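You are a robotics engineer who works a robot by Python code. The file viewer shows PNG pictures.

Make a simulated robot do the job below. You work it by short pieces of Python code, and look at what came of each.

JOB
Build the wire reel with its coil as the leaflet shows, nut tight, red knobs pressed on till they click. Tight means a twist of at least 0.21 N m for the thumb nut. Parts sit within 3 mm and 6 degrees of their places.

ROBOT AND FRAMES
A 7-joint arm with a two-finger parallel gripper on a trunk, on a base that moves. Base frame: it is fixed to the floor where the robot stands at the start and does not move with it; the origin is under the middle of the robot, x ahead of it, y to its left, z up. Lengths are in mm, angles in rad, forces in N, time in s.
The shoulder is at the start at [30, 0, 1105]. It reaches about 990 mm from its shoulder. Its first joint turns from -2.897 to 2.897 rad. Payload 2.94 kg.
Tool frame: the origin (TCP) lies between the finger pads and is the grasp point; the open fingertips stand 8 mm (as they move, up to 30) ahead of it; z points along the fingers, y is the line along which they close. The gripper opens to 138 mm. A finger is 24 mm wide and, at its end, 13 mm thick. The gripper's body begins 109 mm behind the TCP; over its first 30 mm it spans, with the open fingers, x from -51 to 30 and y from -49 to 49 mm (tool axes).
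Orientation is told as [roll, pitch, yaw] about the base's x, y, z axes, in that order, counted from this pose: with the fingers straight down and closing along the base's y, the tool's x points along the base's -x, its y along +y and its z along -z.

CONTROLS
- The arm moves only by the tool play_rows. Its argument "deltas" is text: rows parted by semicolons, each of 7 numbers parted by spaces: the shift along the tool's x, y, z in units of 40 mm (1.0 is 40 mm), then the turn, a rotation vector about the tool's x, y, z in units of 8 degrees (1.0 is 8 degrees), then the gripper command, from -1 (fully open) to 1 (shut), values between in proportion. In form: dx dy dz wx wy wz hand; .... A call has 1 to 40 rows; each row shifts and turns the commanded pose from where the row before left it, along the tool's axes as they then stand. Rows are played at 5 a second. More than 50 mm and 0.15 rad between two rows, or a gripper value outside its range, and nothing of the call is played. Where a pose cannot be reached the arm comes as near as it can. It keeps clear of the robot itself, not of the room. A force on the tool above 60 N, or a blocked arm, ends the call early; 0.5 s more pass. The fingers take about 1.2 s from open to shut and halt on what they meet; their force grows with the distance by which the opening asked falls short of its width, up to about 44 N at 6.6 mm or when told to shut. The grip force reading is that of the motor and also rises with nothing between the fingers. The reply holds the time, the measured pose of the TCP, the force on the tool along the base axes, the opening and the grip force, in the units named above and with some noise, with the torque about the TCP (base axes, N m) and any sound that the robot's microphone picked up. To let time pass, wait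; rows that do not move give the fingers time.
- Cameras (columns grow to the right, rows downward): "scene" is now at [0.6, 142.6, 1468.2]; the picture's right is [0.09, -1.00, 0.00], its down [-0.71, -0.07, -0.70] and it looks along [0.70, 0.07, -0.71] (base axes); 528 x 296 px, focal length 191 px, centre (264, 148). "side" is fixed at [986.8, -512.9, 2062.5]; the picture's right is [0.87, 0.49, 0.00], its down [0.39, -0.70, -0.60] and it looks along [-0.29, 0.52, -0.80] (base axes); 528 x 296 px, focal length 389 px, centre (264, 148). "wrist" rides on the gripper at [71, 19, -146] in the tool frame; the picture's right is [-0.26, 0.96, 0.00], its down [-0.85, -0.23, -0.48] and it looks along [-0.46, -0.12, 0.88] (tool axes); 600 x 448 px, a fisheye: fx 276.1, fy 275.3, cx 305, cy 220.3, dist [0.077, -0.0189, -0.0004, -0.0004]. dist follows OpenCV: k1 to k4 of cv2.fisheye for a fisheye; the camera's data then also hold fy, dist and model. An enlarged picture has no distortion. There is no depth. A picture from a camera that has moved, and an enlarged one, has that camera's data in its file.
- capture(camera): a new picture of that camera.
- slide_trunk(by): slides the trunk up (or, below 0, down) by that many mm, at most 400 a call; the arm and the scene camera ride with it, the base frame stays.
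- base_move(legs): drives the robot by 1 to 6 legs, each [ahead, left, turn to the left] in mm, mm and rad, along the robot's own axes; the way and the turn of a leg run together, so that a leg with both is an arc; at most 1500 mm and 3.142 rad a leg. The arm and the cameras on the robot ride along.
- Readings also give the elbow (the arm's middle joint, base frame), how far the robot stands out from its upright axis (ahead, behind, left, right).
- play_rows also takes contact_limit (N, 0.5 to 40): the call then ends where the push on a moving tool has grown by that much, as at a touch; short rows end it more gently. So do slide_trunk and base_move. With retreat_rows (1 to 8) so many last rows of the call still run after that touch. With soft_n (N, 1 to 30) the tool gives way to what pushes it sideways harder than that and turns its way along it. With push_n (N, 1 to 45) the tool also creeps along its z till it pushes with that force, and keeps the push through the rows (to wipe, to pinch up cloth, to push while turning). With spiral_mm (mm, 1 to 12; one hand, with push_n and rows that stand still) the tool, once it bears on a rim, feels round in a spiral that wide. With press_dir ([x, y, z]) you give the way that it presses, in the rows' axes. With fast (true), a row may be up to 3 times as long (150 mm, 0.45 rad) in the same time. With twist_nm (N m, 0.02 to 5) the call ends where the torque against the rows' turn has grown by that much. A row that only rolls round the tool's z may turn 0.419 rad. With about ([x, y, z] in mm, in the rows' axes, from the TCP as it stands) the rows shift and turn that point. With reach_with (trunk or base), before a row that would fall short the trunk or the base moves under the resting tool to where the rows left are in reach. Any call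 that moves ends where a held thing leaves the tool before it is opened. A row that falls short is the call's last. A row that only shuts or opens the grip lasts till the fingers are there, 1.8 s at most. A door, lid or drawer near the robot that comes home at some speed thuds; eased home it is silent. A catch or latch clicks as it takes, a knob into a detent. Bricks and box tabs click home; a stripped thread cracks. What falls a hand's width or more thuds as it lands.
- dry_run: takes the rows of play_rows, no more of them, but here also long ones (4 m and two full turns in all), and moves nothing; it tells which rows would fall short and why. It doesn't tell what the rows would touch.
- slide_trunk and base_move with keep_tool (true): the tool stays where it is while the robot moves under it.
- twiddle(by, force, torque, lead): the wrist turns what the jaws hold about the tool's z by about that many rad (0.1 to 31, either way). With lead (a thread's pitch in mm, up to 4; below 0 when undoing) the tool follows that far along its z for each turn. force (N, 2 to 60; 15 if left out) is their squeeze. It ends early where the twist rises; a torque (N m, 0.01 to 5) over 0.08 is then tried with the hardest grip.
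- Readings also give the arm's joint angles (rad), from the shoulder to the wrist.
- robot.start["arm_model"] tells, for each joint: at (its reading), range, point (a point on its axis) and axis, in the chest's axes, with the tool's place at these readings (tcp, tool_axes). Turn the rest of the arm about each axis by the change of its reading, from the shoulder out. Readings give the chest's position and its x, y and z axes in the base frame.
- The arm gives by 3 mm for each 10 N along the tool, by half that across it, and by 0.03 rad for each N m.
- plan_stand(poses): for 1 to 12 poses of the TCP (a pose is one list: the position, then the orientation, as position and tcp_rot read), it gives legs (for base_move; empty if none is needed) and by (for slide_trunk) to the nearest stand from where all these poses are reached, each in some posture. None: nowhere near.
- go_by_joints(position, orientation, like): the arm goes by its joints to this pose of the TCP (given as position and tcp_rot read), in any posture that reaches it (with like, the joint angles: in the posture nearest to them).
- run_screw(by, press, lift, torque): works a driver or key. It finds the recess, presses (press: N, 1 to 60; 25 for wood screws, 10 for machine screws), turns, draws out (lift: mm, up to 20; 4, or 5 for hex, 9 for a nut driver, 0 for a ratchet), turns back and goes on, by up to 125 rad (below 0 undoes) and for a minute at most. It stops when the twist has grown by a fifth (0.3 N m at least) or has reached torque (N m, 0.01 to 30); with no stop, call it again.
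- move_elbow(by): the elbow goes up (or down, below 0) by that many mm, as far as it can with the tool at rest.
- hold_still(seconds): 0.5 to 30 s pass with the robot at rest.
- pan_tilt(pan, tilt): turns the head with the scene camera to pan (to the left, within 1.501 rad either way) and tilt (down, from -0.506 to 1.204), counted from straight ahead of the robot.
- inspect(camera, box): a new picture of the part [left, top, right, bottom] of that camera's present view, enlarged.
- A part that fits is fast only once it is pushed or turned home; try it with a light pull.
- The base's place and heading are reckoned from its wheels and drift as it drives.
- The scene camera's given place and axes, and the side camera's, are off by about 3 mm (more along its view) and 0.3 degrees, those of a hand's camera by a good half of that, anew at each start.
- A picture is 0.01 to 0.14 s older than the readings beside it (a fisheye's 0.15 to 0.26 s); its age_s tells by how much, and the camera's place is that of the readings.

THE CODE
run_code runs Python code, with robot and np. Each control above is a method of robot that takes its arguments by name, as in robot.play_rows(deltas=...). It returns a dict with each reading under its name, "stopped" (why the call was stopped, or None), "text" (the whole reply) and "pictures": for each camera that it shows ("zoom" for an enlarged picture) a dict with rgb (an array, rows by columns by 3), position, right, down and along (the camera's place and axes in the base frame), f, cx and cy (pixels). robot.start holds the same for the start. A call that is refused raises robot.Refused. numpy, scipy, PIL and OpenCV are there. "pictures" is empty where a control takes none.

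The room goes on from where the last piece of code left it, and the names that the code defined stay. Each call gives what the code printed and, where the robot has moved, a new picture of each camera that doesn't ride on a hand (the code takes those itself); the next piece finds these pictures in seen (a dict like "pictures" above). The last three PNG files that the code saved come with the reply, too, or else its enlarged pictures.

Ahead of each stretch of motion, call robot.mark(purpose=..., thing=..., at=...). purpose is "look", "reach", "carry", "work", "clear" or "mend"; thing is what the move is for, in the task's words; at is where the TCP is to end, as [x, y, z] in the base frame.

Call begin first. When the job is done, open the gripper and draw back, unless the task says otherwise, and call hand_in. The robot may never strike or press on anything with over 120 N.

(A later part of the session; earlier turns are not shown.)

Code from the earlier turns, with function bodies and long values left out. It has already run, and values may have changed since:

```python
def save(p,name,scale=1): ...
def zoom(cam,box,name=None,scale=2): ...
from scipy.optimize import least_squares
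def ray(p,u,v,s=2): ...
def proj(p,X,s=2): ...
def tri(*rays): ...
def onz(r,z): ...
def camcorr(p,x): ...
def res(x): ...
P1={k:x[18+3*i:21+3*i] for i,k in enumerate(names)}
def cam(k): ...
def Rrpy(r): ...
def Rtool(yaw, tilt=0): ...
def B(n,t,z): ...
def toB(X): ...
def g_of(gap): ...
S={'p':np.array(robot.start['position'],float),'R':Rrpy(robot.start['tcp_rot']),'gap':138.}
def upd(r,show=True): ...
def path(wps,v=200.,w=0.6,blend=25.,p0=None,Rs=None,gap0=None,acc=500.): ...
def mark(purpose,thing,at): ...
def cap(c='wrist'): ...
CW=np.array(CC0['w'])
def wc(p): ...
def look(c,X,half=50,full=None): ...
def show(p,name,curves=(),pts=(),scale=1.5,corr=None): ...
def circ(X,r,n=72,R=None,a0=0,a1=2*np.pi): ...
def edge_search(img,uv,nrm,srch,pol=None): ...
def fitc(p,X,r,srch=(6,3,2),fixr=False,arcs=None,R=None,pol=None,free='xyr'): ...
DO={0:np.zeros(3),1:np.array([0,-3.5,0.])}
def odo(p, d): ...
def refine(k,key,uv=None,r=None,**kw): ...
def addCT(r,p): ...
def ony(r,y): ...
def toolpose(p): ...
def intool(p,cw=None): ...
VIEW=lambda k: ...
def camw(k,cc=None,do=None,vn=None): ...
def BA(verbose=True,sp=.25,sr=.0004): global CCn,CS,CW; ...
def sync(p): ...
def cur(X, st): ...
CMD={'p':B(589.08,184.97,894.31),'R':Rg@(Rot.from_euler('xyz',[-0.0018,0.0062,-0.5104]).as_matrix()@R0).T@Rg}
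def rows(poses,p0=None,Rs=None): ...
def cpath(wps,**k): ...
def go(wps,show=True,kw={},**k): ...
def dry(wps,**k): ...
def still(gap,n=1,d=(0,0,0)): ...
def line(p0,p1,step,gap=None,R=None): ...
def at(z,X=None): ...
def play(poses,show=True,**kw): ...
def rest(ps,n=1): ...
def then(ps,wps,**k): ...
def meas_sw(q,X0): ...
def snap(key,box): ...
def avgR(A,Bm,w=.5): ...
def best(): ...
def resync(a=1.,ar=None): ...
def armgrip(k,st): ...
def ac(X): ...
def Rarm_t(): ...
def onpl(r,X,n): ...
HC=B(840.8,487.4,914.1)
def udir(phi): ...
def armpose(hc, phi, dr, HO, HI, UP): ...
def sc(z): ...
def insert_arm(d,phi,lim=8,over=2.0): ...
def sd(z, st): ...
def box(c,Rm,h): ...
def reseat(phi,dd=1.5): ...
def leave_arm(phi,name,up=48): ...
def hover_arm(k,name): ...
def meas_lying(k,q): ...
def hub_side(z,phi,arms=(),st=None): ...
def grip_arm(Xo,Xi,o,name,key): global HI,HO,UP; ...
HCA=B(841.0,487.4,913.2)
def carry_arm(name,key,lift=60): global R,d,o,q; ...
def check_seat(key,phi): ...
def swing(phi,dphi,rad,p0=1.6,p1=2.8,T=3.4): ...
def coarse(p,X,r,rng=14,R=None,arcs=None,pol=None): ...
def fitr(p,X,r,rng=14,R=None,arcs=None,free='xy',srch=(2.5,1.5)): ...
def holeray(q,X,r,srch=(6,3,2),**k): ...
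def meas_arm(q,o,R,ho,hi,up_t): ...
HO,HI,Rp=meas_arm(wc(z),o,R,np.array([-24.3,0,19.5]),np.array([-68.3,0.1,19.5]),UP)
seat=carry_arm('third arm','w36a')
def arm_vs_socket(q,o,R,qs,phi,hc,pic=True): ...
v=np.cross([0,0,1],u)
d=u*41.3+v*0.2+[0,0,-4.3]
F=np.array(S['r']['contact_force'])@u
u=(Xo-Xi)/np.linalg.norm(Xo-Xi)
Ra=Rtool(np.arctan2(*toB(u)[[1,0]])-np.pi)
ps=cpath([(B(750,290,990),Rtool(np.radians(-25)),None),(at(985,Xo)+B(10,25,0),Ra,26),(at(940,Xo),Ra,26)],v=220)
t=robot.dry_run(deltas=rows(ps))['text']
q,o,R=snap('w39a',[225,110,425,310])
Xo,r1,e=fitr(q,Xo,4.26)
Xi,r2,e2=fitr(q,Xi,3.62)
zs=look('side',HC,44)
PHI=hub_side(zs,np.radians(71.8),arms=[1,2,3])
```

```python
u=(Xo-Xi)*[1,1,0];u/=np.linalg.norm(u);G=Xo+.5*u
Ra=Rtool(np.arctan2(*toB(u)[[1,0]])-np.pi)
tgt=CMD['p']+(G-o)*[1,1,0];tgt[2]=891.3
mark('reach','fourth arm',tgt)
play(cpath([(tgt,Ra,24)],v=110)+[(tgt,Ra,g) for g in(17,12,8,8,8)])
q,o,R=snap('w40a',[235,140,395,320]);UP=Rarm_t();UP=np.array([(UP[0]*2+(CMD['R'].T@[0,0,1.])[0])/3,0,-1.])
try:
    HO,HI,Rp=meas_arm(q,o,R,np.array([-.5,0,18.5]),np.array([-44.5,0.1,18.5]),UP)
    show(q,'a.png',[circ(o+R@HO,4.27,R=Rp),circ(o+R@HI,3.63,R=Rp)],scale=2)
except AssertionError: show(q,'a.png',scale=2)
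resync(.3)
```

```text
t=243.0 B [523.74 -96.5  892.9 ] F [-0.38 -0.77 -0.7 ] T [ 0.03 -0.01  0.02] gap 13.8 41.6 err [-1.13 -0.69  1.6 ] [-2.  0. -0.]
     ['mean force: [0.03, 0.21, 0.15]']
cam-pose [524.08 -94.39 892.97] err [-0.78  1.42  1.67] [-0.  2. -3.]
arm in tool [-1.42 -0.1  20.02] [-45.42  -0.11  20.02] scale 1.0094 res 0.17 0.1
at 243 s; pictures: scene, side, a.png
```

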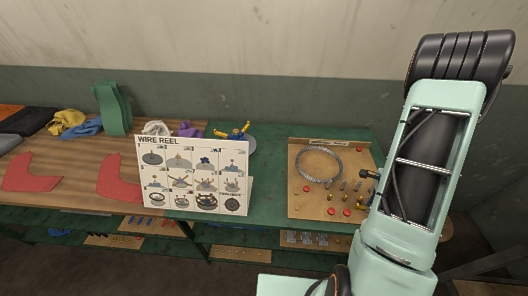

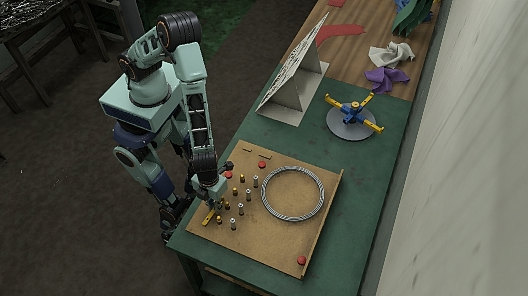

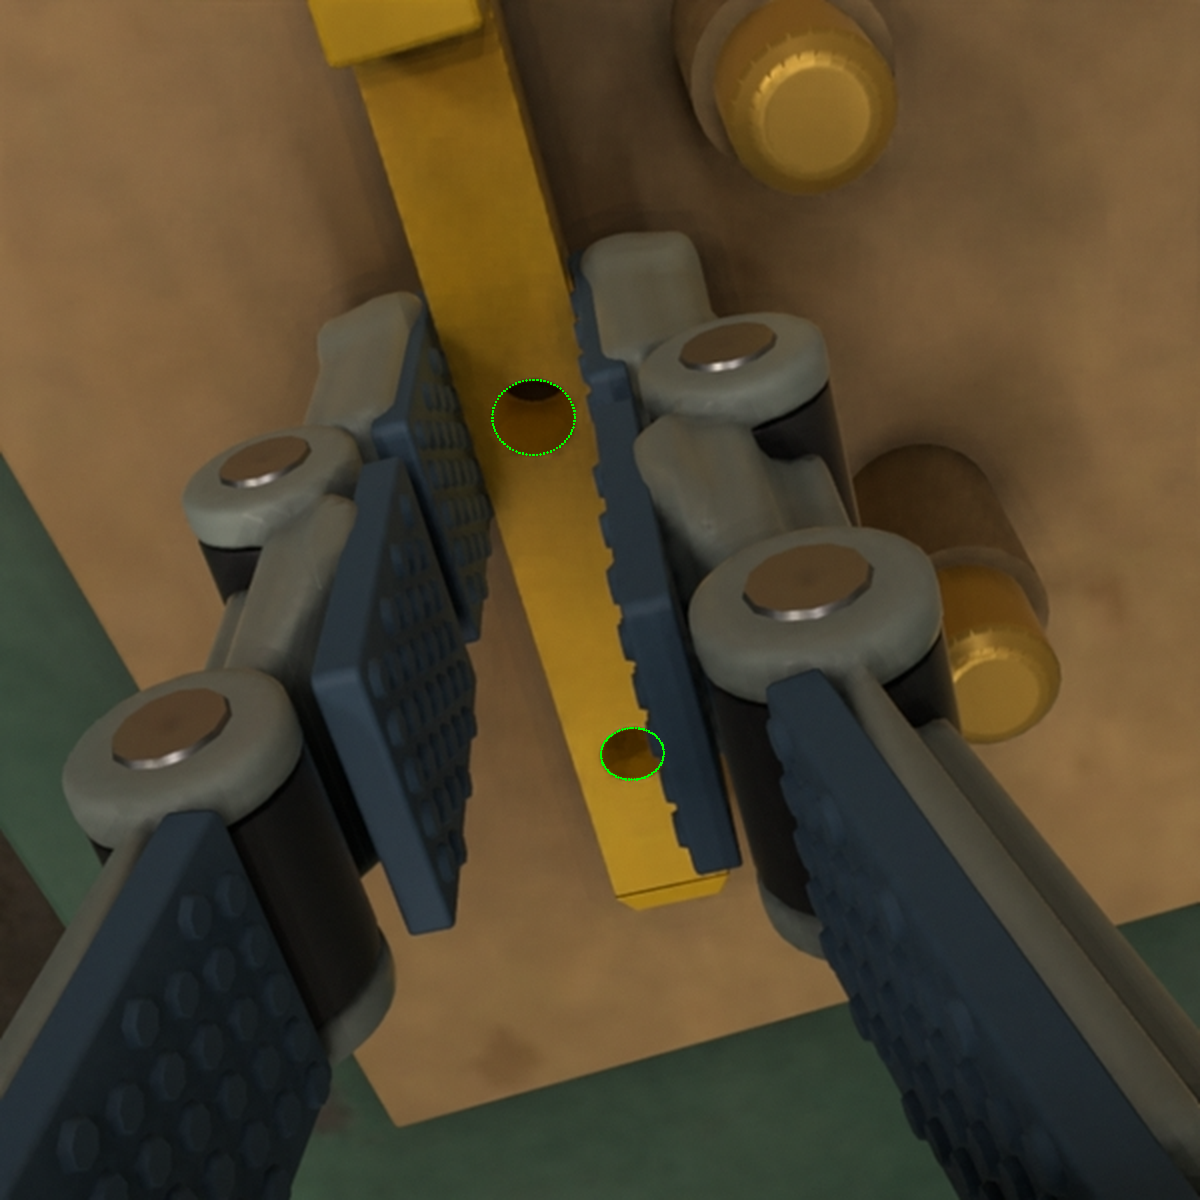

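```python
pre,Rpre=armpose(HCA,PHI,42,HO,HI,UP);seat,_=armpose(HCA,PHI,0,HO,HI,UP)
mark('carry','fourth arm',seat)
p=CMD['p'].copy();r0=go([(p+[0,0,95],None,None)])
r=upd(robot.base_move(legs=[[0,172,0]]));print(r['chest position'],r['chest axes'][0],r0['chest position'],r0['chest axes'][0])
ST=3;DO[3]=DO[2].copy()
f=cap();S['cp'],S['cR']=toolpose(f)
CMD['p']=CMD['p']+(np.array(r['chest position'])-r0['chest position'])*[1,1,0];print(toB(CMD['p']),toB(S['cp']),toB(S['p']))
resync(.6,.4)
show(f,'a.png',pts=[cur(P1[k],3) for k in P1],corr=CW,scale=1.6)
zc=look('scene',HC,44);show(sc(zc),'b.png',pts=[HC+42*udir(PHI+k*np.pi/2) for k in range(4)],scale=2)
```

```text
t=244.4 B [523.35 -95.35 988.4 ] F [ 0.81  0.02 -0.4 ] T [ 0.01 -0.    0.01] gap 13.8 41.9 err [-1.23  0.34  1.61] [ 0. -0.  0.]
t=246.4 B [521.16  76.44 987.3 ] rot [0.0, -0.002, -1.576] F [-0.16  0.42 -0.8 ] T [-0.01  0.03  0.02] gap 13.8 41.6 | stop: None
[98.4, 322.3, 1214.4] [0.9952, 0.0974, -0.0001] [117.3, 151.7, 1215.0] [0.995, 0.0996, -0.0001]
[522.98  75.94 986.79] [522.28  76.49 987.53] [521.16  76.44 987.3 ]
at 246 s; pictures: scene, side, a.png, b.png
```

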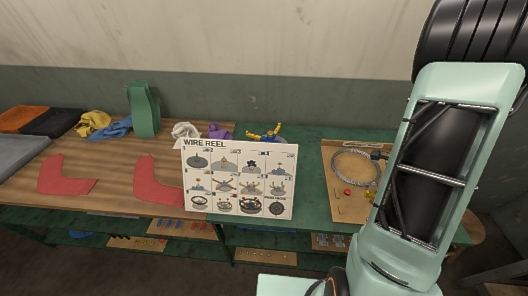

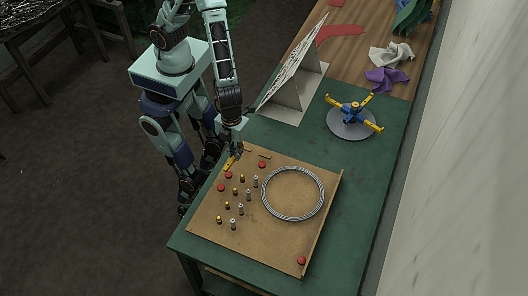

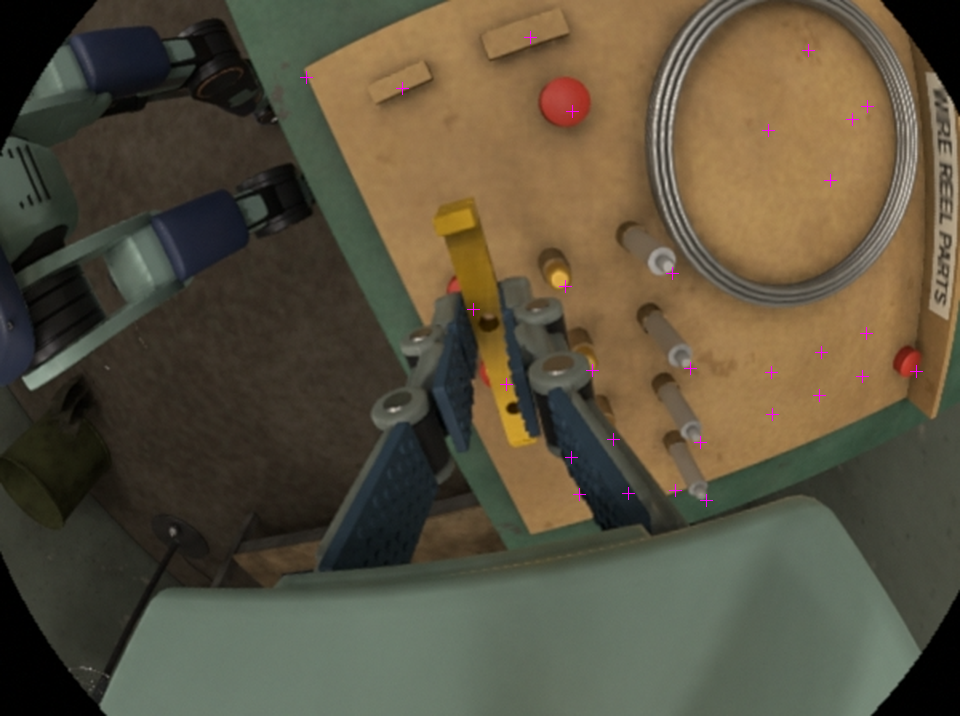

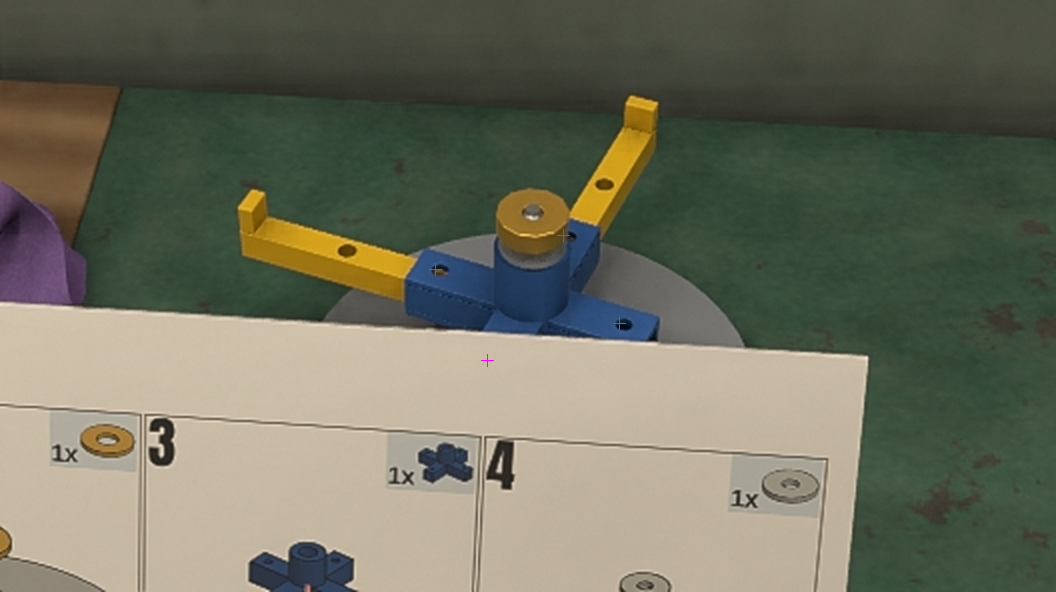

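```python
qs=sc(zc);hs=[holeray(qs,HC+42*udir(PHI+k*np.pi/2),3.6,srch=(4,))[1] for k in(0,2)]
c=(hs[0]+hs[1])/2;print(toB(c),np.linalg.norm(hs[0]-hs[1]),np.degrees(np.arctan2(*toB(hs[1]-hs[0])[[1,0]])))
sh=(c-B(839.4,486.65,914.1))*[1,1,0];print(toB(sh))
HC=HC+sh;HCA=HCA+sh;DO[3]=DO[2]-np.r_[sh[:2],0]
pre,Rpre=armpose(HCA,PHI,43,HO,HI,UP);seat,_=armpose(HCA,PHI,0,HO,HI,UP)
mark('carry','fourth arm',seat)
ps=cpath([(B(690,190,985),Rtool(np.radians(0)),None),(pre+udir(PHI)*65+[0,0,25],Rtool(np.radians(60)),None),(pre+udir(PHI)*12,Rpre,None)],v=200,w=.7)
ps=then(ps,[(pre,Rpre,None)],v=40)
t=robot.dry_run(deltas=rows(ps))['text'];print(len(ps),t);assert 'every row' in t,t
play(rest(ps,3))
q,o,R=snap('w41a',[240,200,420,380]);show(q,'a.png',pts=[HC+42*udir(PHI+k*np.pi/2) for k in range(4)]+[o+R@HI],scale=2)
zs=look('side',HC+udir(PHI)*40,44);show(zs,'b.png',scale=2)
```

```text
[840.37 485.66 914.1 ] 84.07979565863516 71.29836475685566
[ 0.97 -0.99  0.  ]
25 every row is in reach
t=252.0 B [801.06 361.77 930.2 ] F [-0.18  0.22 -0.3 ] T [-0.02  0.    0.02] gap 13.8 41.3 err [ 0.9  -1.09  0.82] [-0. -2.  1.]
     ['mean force: [0.15, 0.46, -0.82]']
cam-pose [801.74 360.82 929.92] err [ 1.58 -2.04  0.54] [-2. -4.  0.]
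at 252 s; pictures: scene, side, a.png, b.png
```

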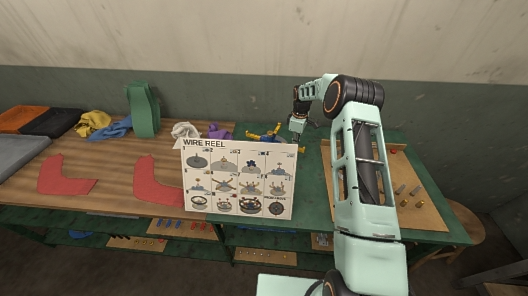

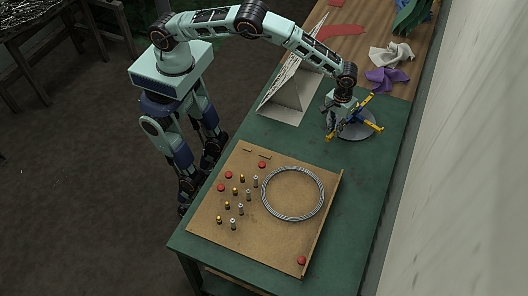

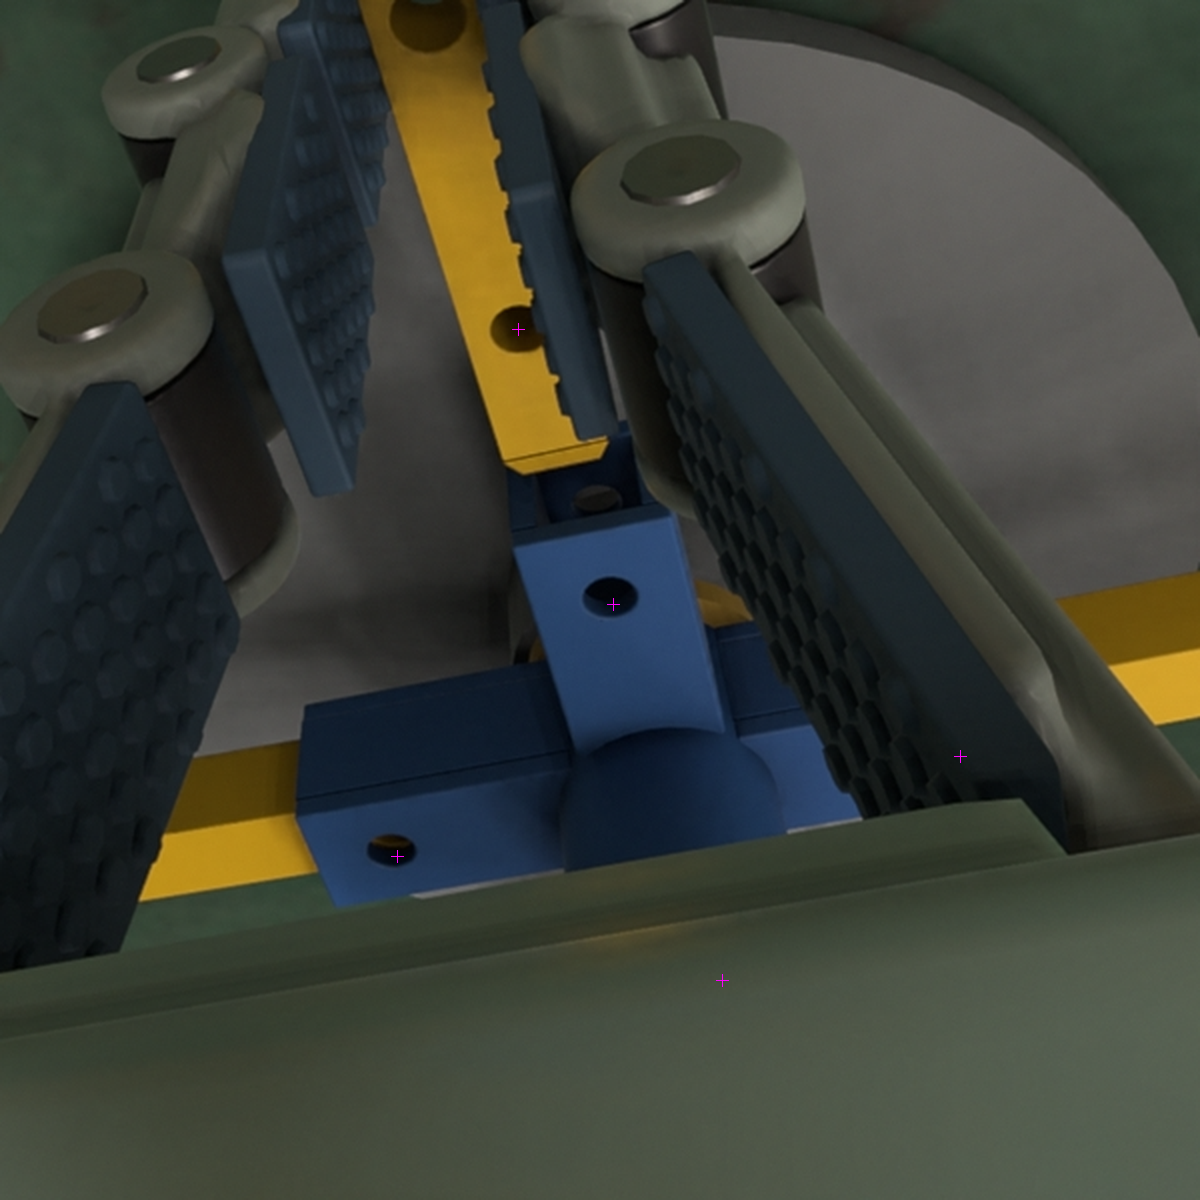

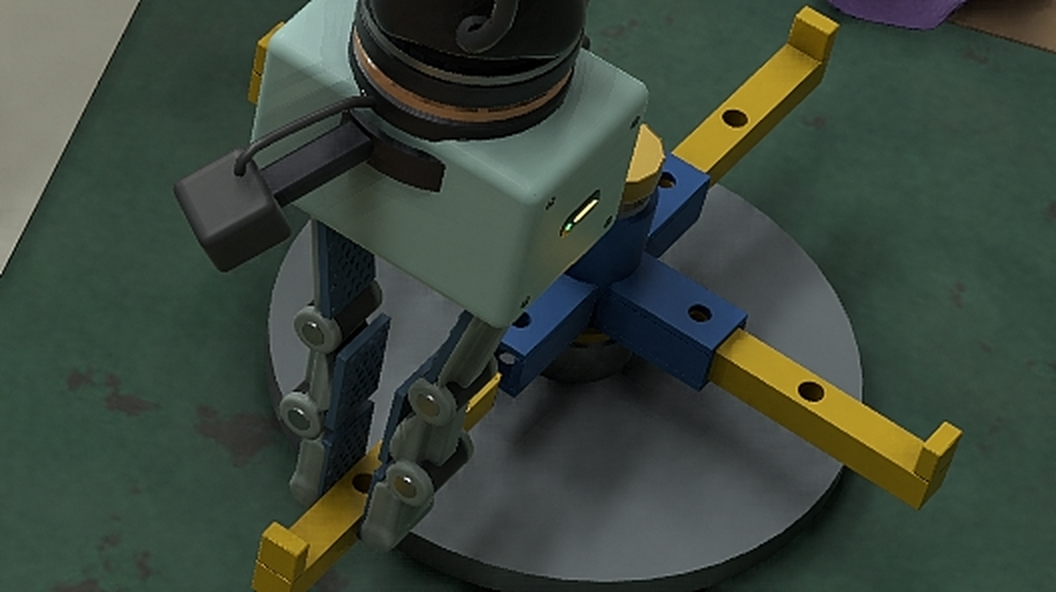

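```python
u=udir(PHI);v=np.cross([0,0,1],u)
h0,_,e0=fitr(q,HC+42*u,3.65);h1,_,e1=fitr(q,HC+42*v,3.65);k=42*np.sqrt(2)/np.linalg.norm(h0-h1)
Xa=o+R@HI
for kk in(1,k):
    H0=q['position']+(h0-q['position'])*kk;d=Xa-H0;print(round(kk,4),e0,e1,toB(H0),'along %.2f side %.2f height %.2f'%(d@u,d@v,d[2]))
print(np.degrees(np.arctan2(*toB(h1-h0)[[1,0]])))
```

```text
1 0.06187961787356612 0.10175504198336882 [828.11 445.32 914.1 ] along 43.07 side 2.22 height -4.17
1.0009 0.06187961787356612 0.10175504198336882 [828.17 445.45 913.96] along 43.21 side 2.21 height -4.03
26.042146392471803
at 252 s; pictures: none, as the robot has not moved
```

```python
mark('work','fourth arm',seat)
d=d-v*0.2
insert_arm(d,PHI,over=2.3)
q,o,R=snap('w42a',[270,200,390,320]);show(q,'a.png',pts=[o+R@(HI-[0,0,3.8])],scale=1.5)
```

```text
t=255.2 B [813.7  404.22 930.6 ] F [-2.06 -1.5   0.  ] T [0.   0.04 0.14] gap 13.8 41.8 err [ 0.89 -2.41  0.99] [-2.  1.  2.]
left to the nominal seat -2.3
cam-pose [814.6  402.24 929.87] err [ 1.78 -4.38  0.25] [-3. -2.  3.]
at 255 s; pictures: scene, side, a.png
```

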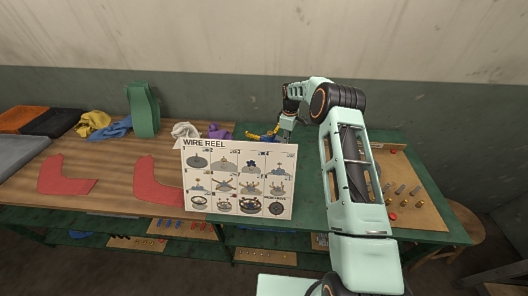

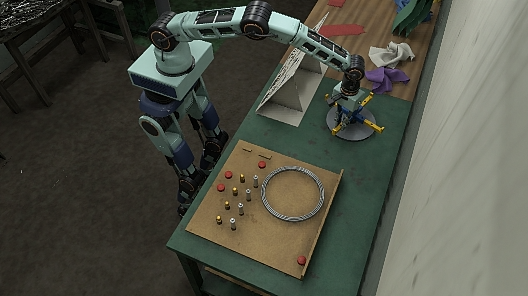

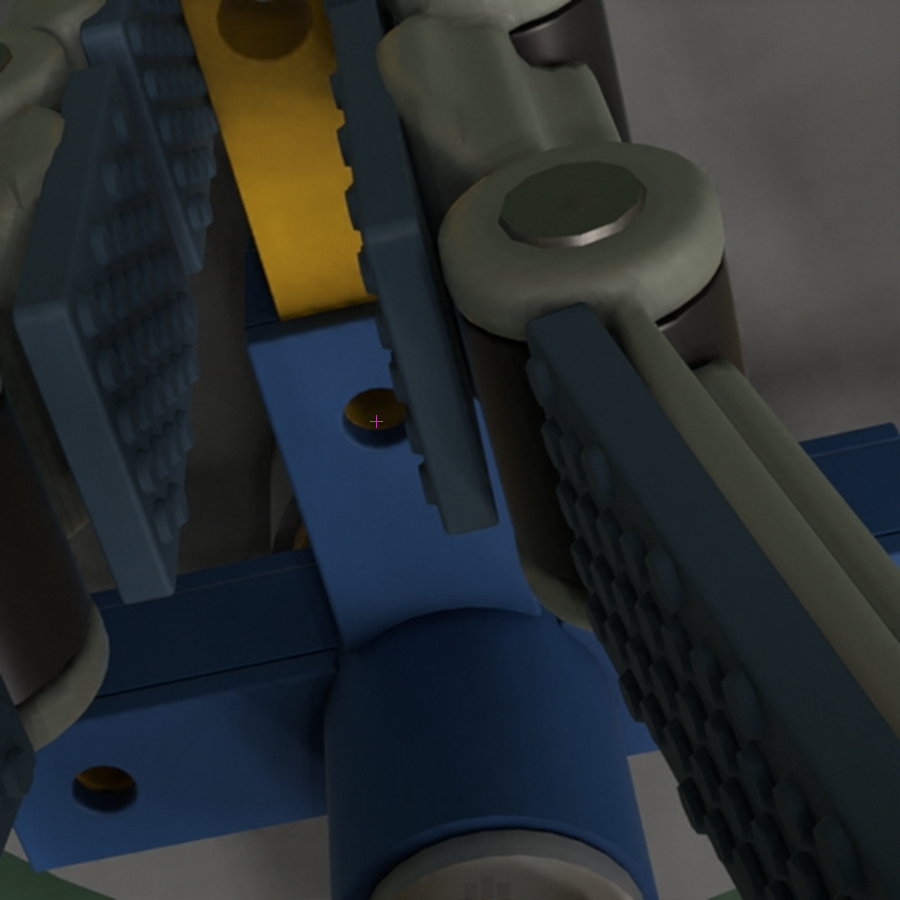

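```python
play(leave_arm(PHI,'fourth arm'))
PN=cur(P1['pin1'],3);Rq=Rtool(0)
mark('reach','first brass pin',at(914,PN))
ps=cpath([(B(720,230,985),Rtool(np.radians(35)),None),(at(980,PN)+B(5,20,0),Rq,28),(at(940,PN),Rq,28)],v=220)
play(rest(ps,3))
q,o,R=snap('w43a',[245,130,375,260]);resync(.5)
X,r_,e=fitr(q,PN,5,rng=25,free='xyr');print(toB(X),r_,e,toB(PN))
show(q,'a.png',[circ(X,r_),circ(X-[0,0,2],7),circ(X-[0,0,14],7),circ(X-[0,0,14],9),circ(X-[0,0,37.4],9)],scale=2)
qs=camw('s_pins');a=P1['pin2'];b=P1['post2']
cv=[circ(a,5,24),circ(a-[0,0,14],9,36),circ(a-[0,0,37.4],9,36),circ(b,2.7,24),circ(b-[0,0,10],8,36),circ(b-[0,0,54],9,36),circ(b-[0,0,67.6],9,36)]
show(qs,'b.png',cv,scale=2);print(a,b)
zs=look('side',HC,44);PHI=hub_side(zs,PHI,arms=[0,1,2,3])
```

```text
t=257.3 B [813.13 403.47 978.3 ] F [-0.82 -0.12 -0.4 ] T [-0.   -0.03  0.02] gap 29.7 0.1 err [ 0.63 -2.2   0.69] [-2. -3. -0.]
t=260.8 B [559.24  47.55 939.5 ] F [-0.18  0.22 -0.6 ] T [-0.01  0.04  0.01] gap 28.8 0.1 err [-0.78 -2.15 -0.5 ] [ 2. -3.  1.]
     ['mean force: [0.23, -0.05, -0.13]']
cam-pose [560.4   48.23 939.1 ] err [ 0.37 -1.47 -0.9 ] [-3. -3.  2.]
[559.19  51.1  896.15] 4.916778943700887 0.3392981194986476 [560.03  49.7  896.15]
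[555.38  44.82 896.16] [608.18  49.98 926.35]
hub centre [841.2  485.93 914.1 ] phi 72.06363250582095 radii [41.93, 41.99, 41.99]
 arm 0 r 86.16 side -0.27
 arm 1 r 86.21 side 0.02
 arm 2 r 86.04 side 0.19
 arm 3 r 85.90 side -0.08
at 261 s; pictures: scene, side, a.png, b.png, c.png
```

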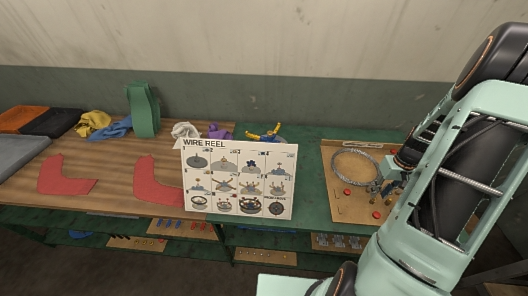

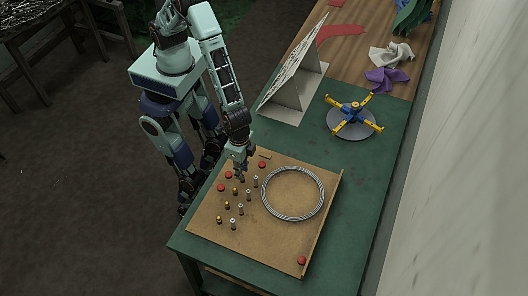

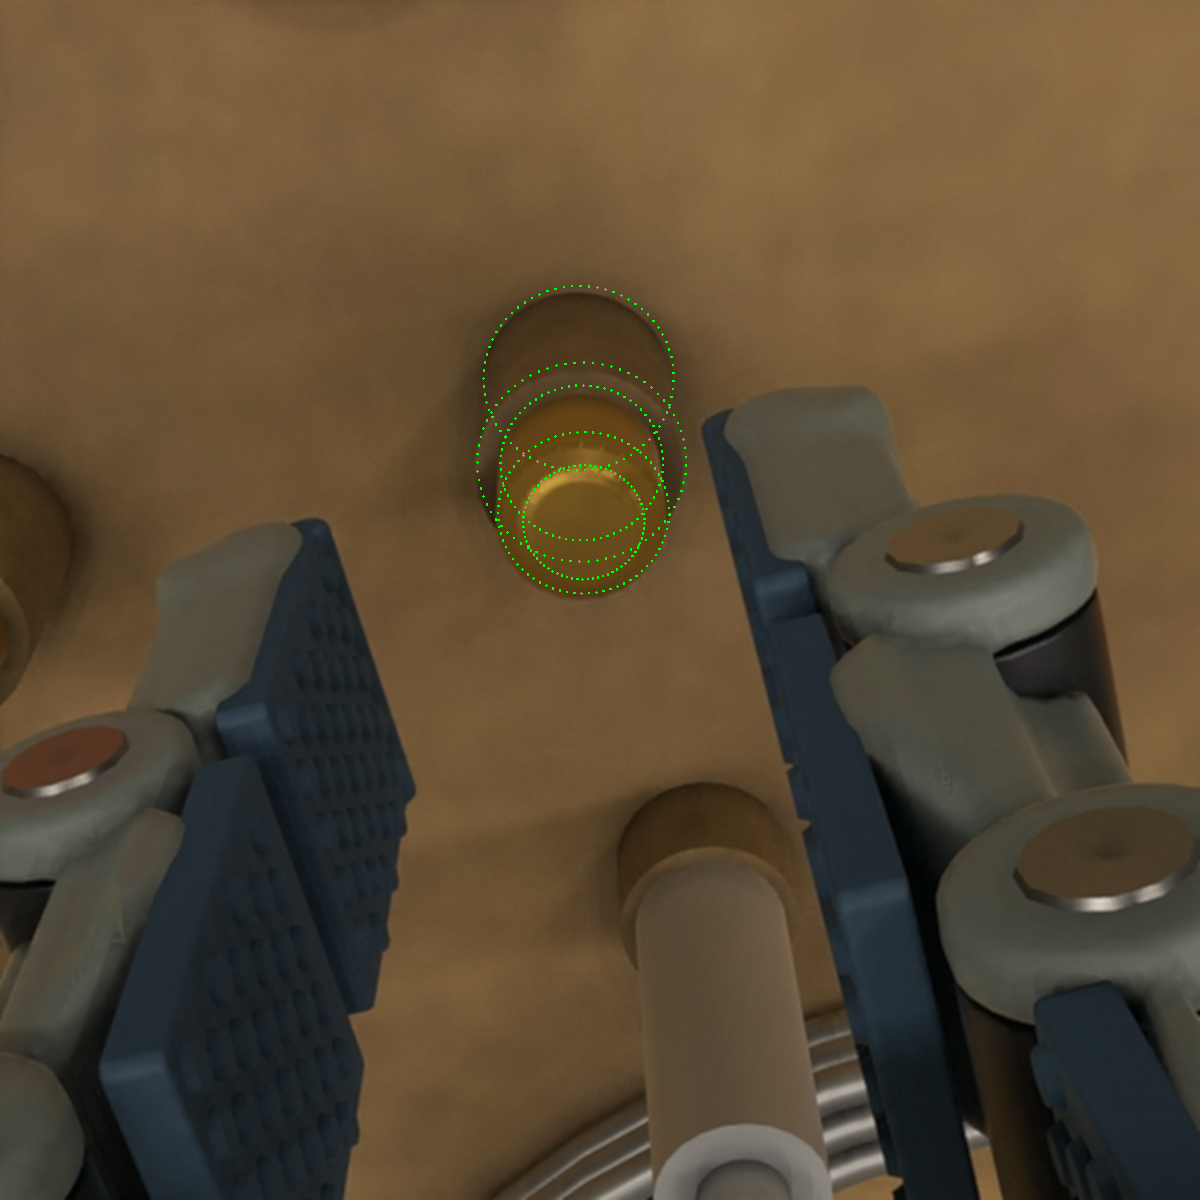

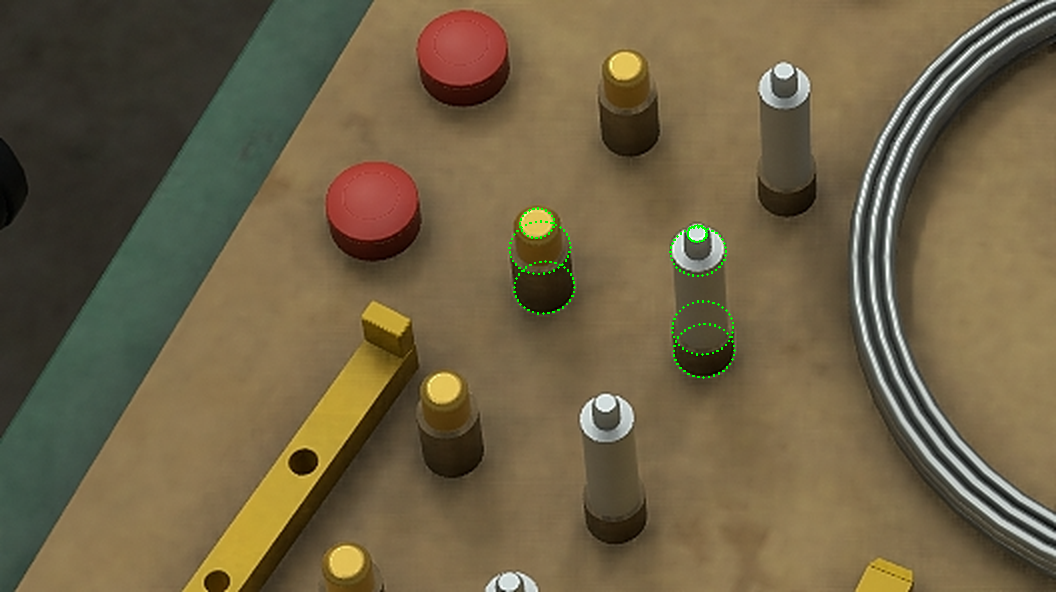

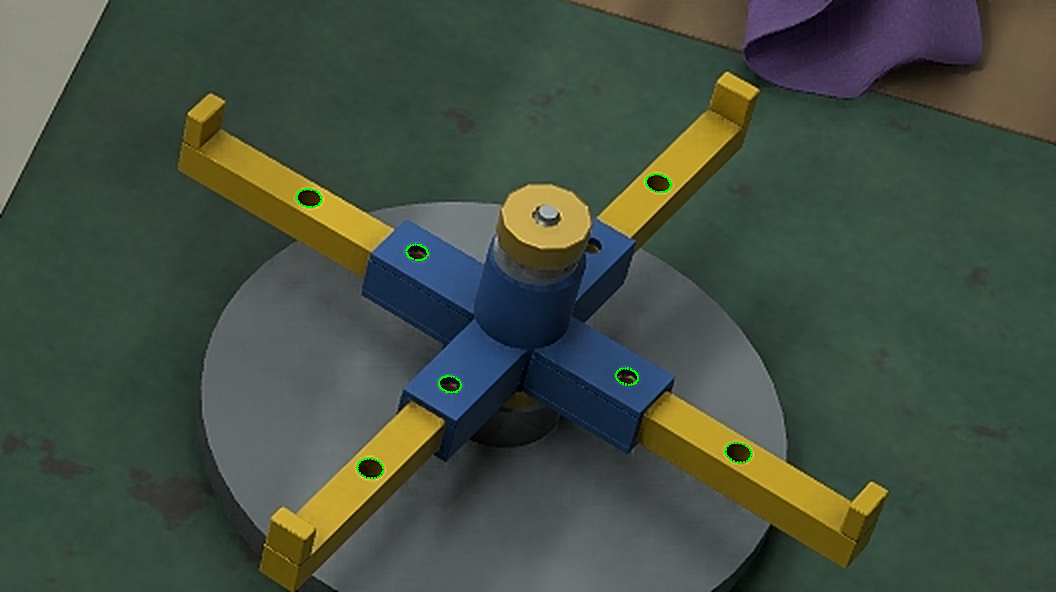

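```python
def near_arc(q,X,half=80):
    d=q['position']-X;a=np.degrees(np.arctan2(d[1],d[0]));return [(a-half,a+half)]
def far_arc(q,X,half=80):
    d=q['position']-X;a=np.degrees(np.arctan2(d[1],d[0]))+180;return [(a-half,a+half)]
def find_pin(q,PN):
    Xb=PN-[0,0,37.4];Xb,_,e=fitr(q,Xb,9,rng=14,arcs=near_arc(q,Xb,85))
    Xh,_,e2=fitc(q,Xb+[0,0,23.4],7,srch=(3,2),arcs=near_arc(q,Xb,75),free='xy')
    print('pin base',toB(Xb),round(e,2),'head',toB(Xh),round(e2,2));return Xh+[0,0,14]
def grip_pin(X,o,Rq,name,key):
    global PT
    tgt=CMD['p']+(X-o)*[1,1,0];tgt[2]=914.3
    mark('reach',name,tgt)
    play(cpath([(tgt,Rq,24)],v=110)+[(tgt,Rq,g) for g in(17,12,9,9,9)])
    q,o,R=snap(key,[268,160,348,240]);resync(.3);p,_=best()
    zt=(p[2]+CMD['p'][2])/2-882.2
    X0=o+R@[0,0,zt]
    Xh,_,e=fitr(q,X0,7,rng=20,arcs=near_arc(q,X0,55));PT=R.T@(Xh-o)
    Xr,_,e2=fitc(q,Xh,9,arcs=near_arc(q,X0,40),srch=(5,2),free='xy')
    print('head bottom in tool',PT,round(e,2),'rim',R.T@(Xr-o),round(e2,2))
    show(q,'a.png',[circ(Xh,7),circ(Xh+[0,0,12],7),circ(Xh+[0,0,14],5),circ(Xr,9)],scale=1.5)
X=find_pin(q,PN)
grip_pin(X,o,Rq,'first brass pin','w44a')
```

```text
pin base [559.68  50.71 858.75] 0.08 head [559.88  50.71 882.15] 0.14
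t=263.3 B [559.46  51.65 914.6 ] F [ 0.12  0.19 -0.6 ] T [0.01 0.03 0.  ] gap 13.9 23.9 err [0.06 0.38 0.3 ] [-1. -1. -3.]
     ['mean force: [0.22, -0.38, 0.1]']
cam-pose [560.69  50.4  914.97] err [ 1.29 -0.87  0.67] [-2.  1. -5.]
head bottom in tool [ 0.8  -0.17 32.41] 0.15 rim [ 0.9  -0.52 32.42] 0.3
at 263 s; pictures: scene, side, a.png
```

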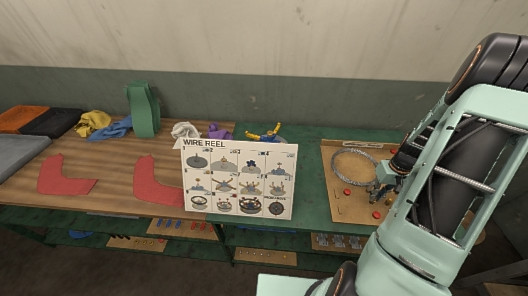

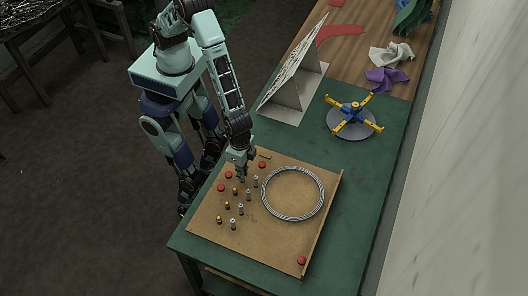

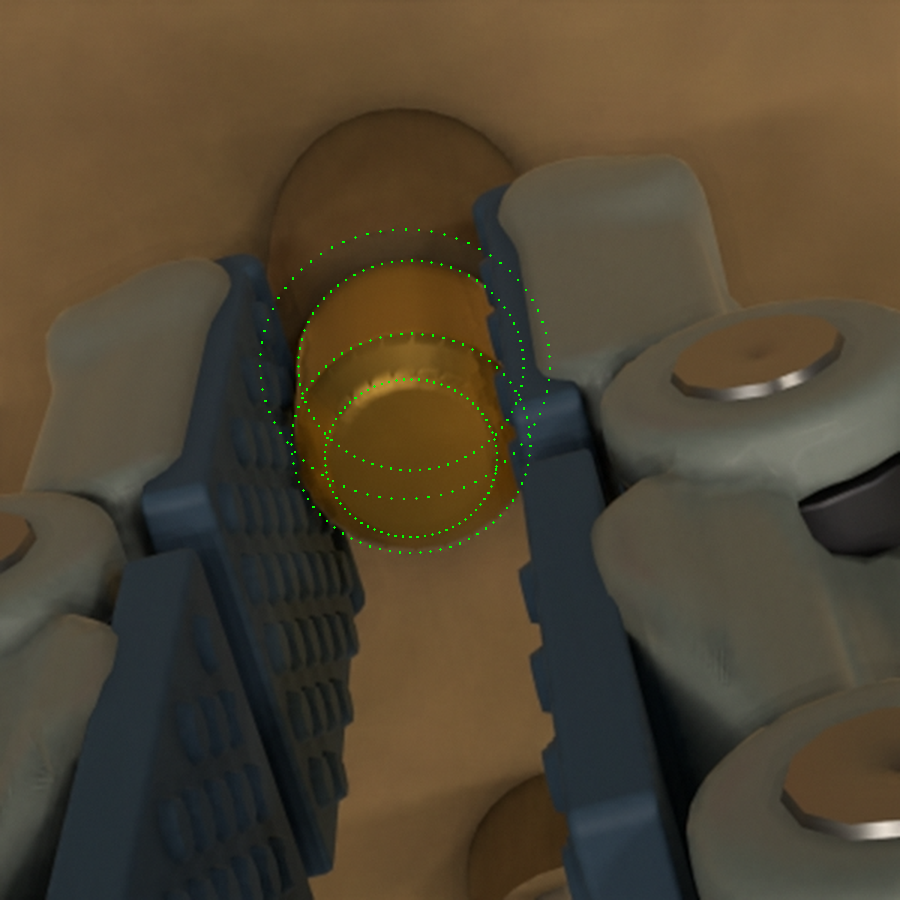

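```python
HC=B(841.5,486.0,914.1)
def carry_pin(phi,name,key,r=42,ztop=914.1,L=22,gapz=4,zc=1000):
    global q,o,R
    Rt=Rtool(phi);H=HC+r*udir(phi);H[2]=ztop
    tgt=H+[0,0,gapz+L]-Rt@PT
    p=CMD['p'].copy();mark('carry',name,H-Rt@PT)
    ps=cpath([(p+[0,0,30],None,None)],v=90)
    ps=cpath([(at(zc-5,p),None,None),(B(745,270,zc),Rtool(phi*.6),None),(at(zc,tgt)+udir(phi)*8,Rt,None),(tgt+[0,0,8],Rt,None)],v=220,acc=400,blend=20)
    ps=then(ps,[(tgt,Rt,None)],v=40)
    t=robot.dry_run(deltas=rows(ps))['text'];assert 'every row' in t,t
    play(rest(ps,3))
    q,o,R=snap(key,[268,135,348,215]);return H
H=carry_pin(PHI-np.pi/2,'first brass pin','w45a')
Xh=o+R@PT
show(q,'a.png',[circ(H,3.65),circ(Xh,7),circ(Xh-[0,0,20],3.3)],scale=2)
q2,_,_=snap('w45b',[215,60,395,240]);show(q2,'b.png',scale=1.5)
zs=look('side',H+[0,0,10],44);show(zs,'c.png',scale=2)
```

```text
t=267.8 B [804.52 500.03 972.2 ] F [0.13 0.29 0.1 ] T [0.   0.01 0.01] gap 13.9 24.4 err [ 2.17  1.18 -0.31] [-3.  2.  3.]
     ['mean force: [-0.1, 0.33, -0.29]']
cam-pose [805.08 500.12 972.66] err [2.73 1.27 0.15] [-6.  3.  1.]
cam-pose [805.08 500.12 972.66] err [2.73 1.27 0.15] [-6.  3.  1.]
at 268 s; pictures: scene, side, a.png, b.png, c.png
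```

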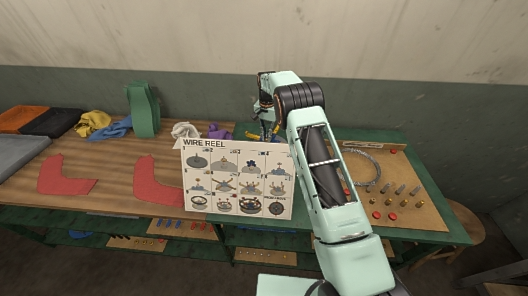

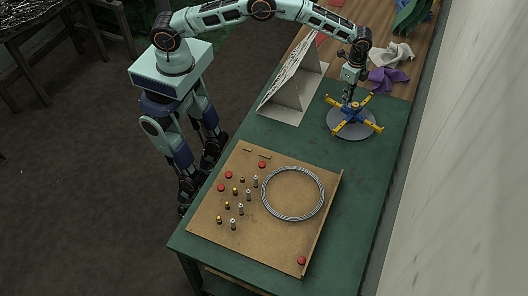

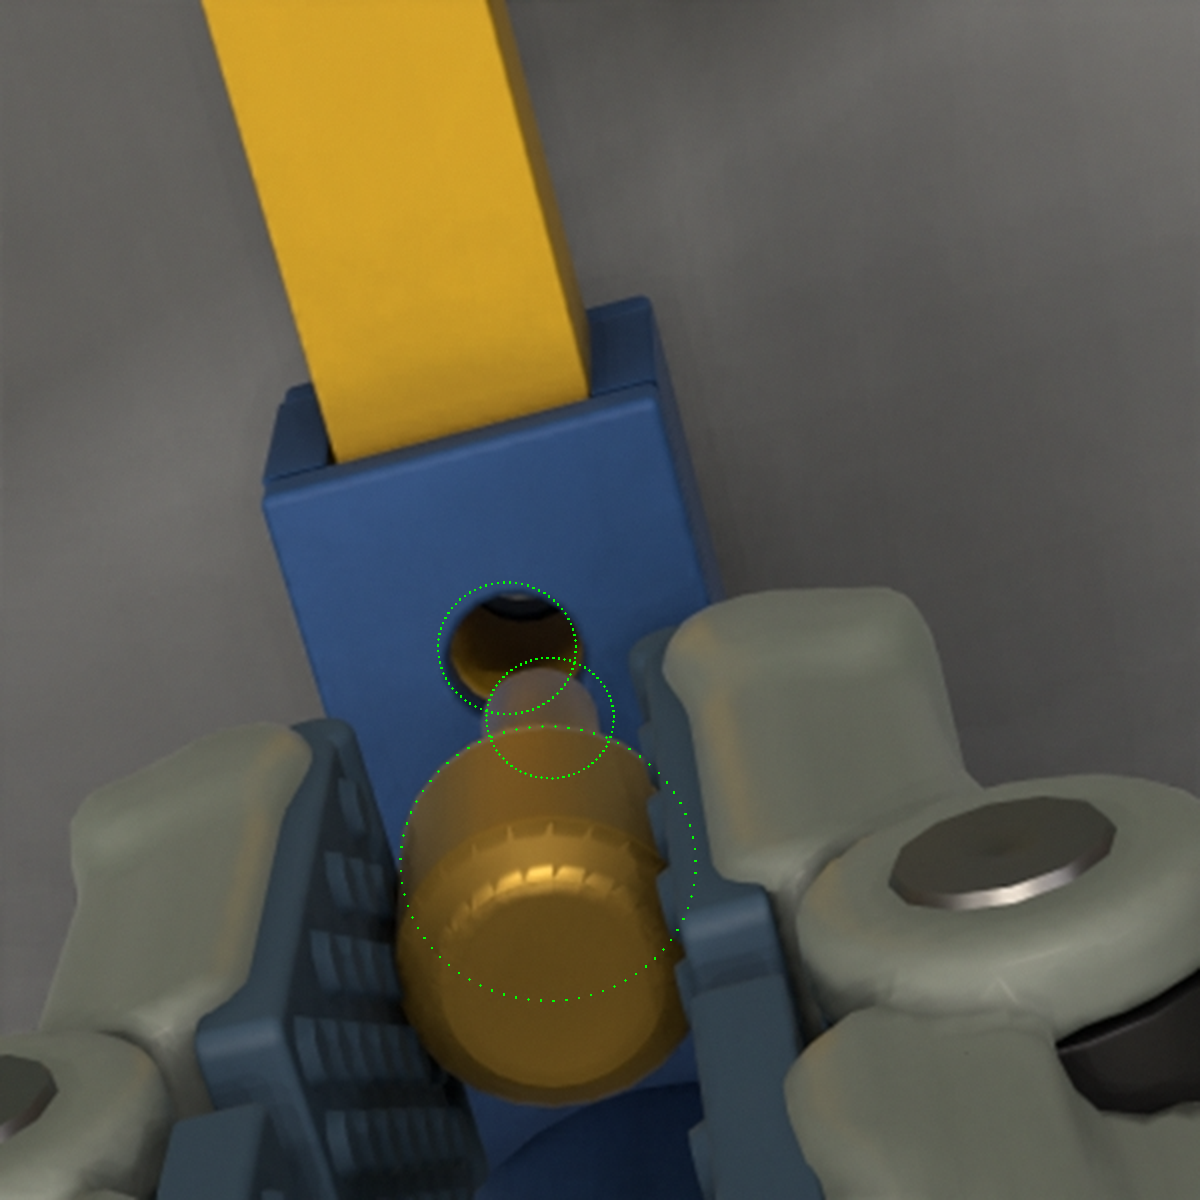

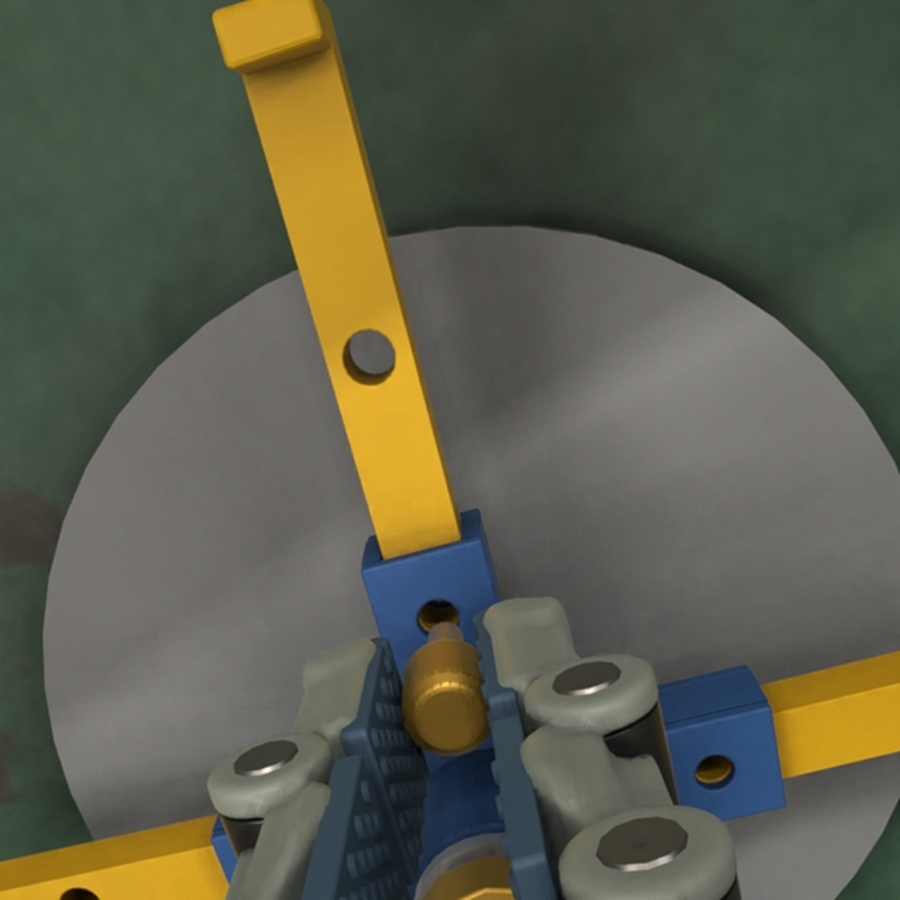

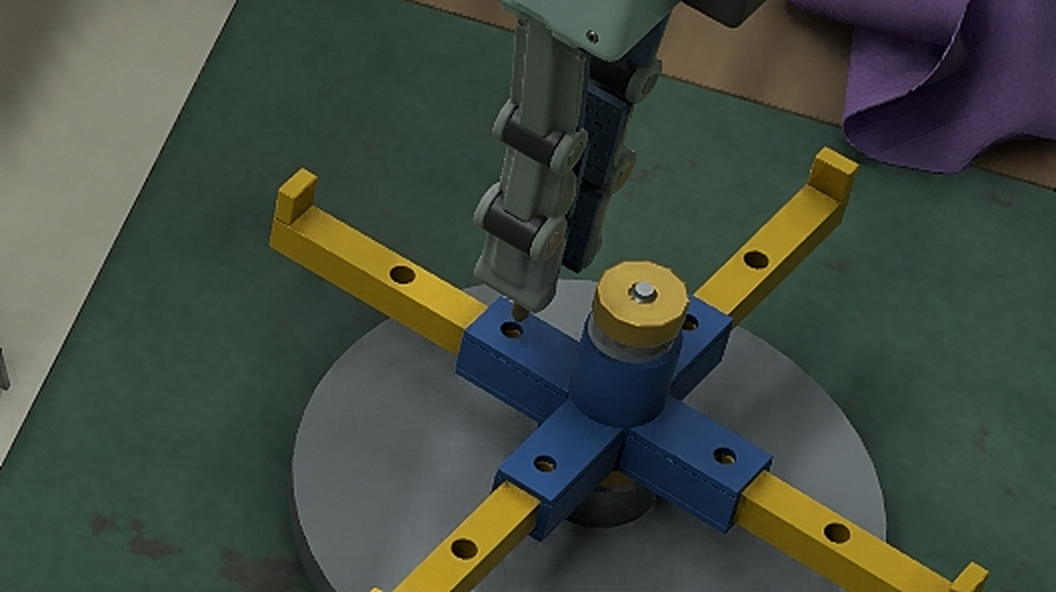

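```python
def hole_offset(q,q2,o,R,H,phi,rh=3.65,rs=3.0,L=20.,pic='a.png'):
    Xh,_,e=fitr(q,H,rh,rng=30,arcs=near_arc(q,H,100))
    # depth from the arm's outer hole and the neighbouring hub hole
    u=udir(phi);v=np.cross([0,0,1],u);c=q['position']
    Xo,_,e2=fitr(q2,Xh+44*u-[0,0,4.4],4.26,rng=8)
    Xn,_,e3=fitr(q2,Xh-42*u-42*v,3.65,rng=8)
    k1=44/((Xo-Xh)@u);k2=42*np.sqrt(2)/np.linalg.norm(Xn-Xh)
    k=k2 if e3<.2 and abs(k2-1)<.012 else 1.
    Xk=c+(Xh-c)*k
    T0=o+R@(PT+[0,0,L-1.5]);T,_,e4=fitr(q,T0,rs*.95,rng=10,R=R@np.diag([1,-1,-1.]),arcs=[(-75,75)])
    Tt=R.T@(T-o);tip=o+R@np.array([PT[0],Tt[1],PT[2]+L])
    d=Xk-tip
    print('res',np.round([e,e2,e3,e4],2),'k',round(k1,4),round(k2,4),'hole',toB(Xk),'shank in tool',Tt,'move',toB(d),'phi',np.degrees(np.arctan2(*-toB(Xo-Xh)[[1,0]])))
    show(q,pic,[circ(Xh,rh),circ(T,rs*.95)],scale=1.5);return d
d=hole_offset(q,q2,o,R,H,PHI-np.pi/2)
```

```text
res [0.18 0.06 0.09 0.16] k 1.0028 1.0006 hole [802.29 498.93 913.98] shank in tool [ 1.36 -0.44 50.91] move [-1.73 -0.67 -6.27] phi -18.582468998867615
at 268 s; pictures: a.png
```

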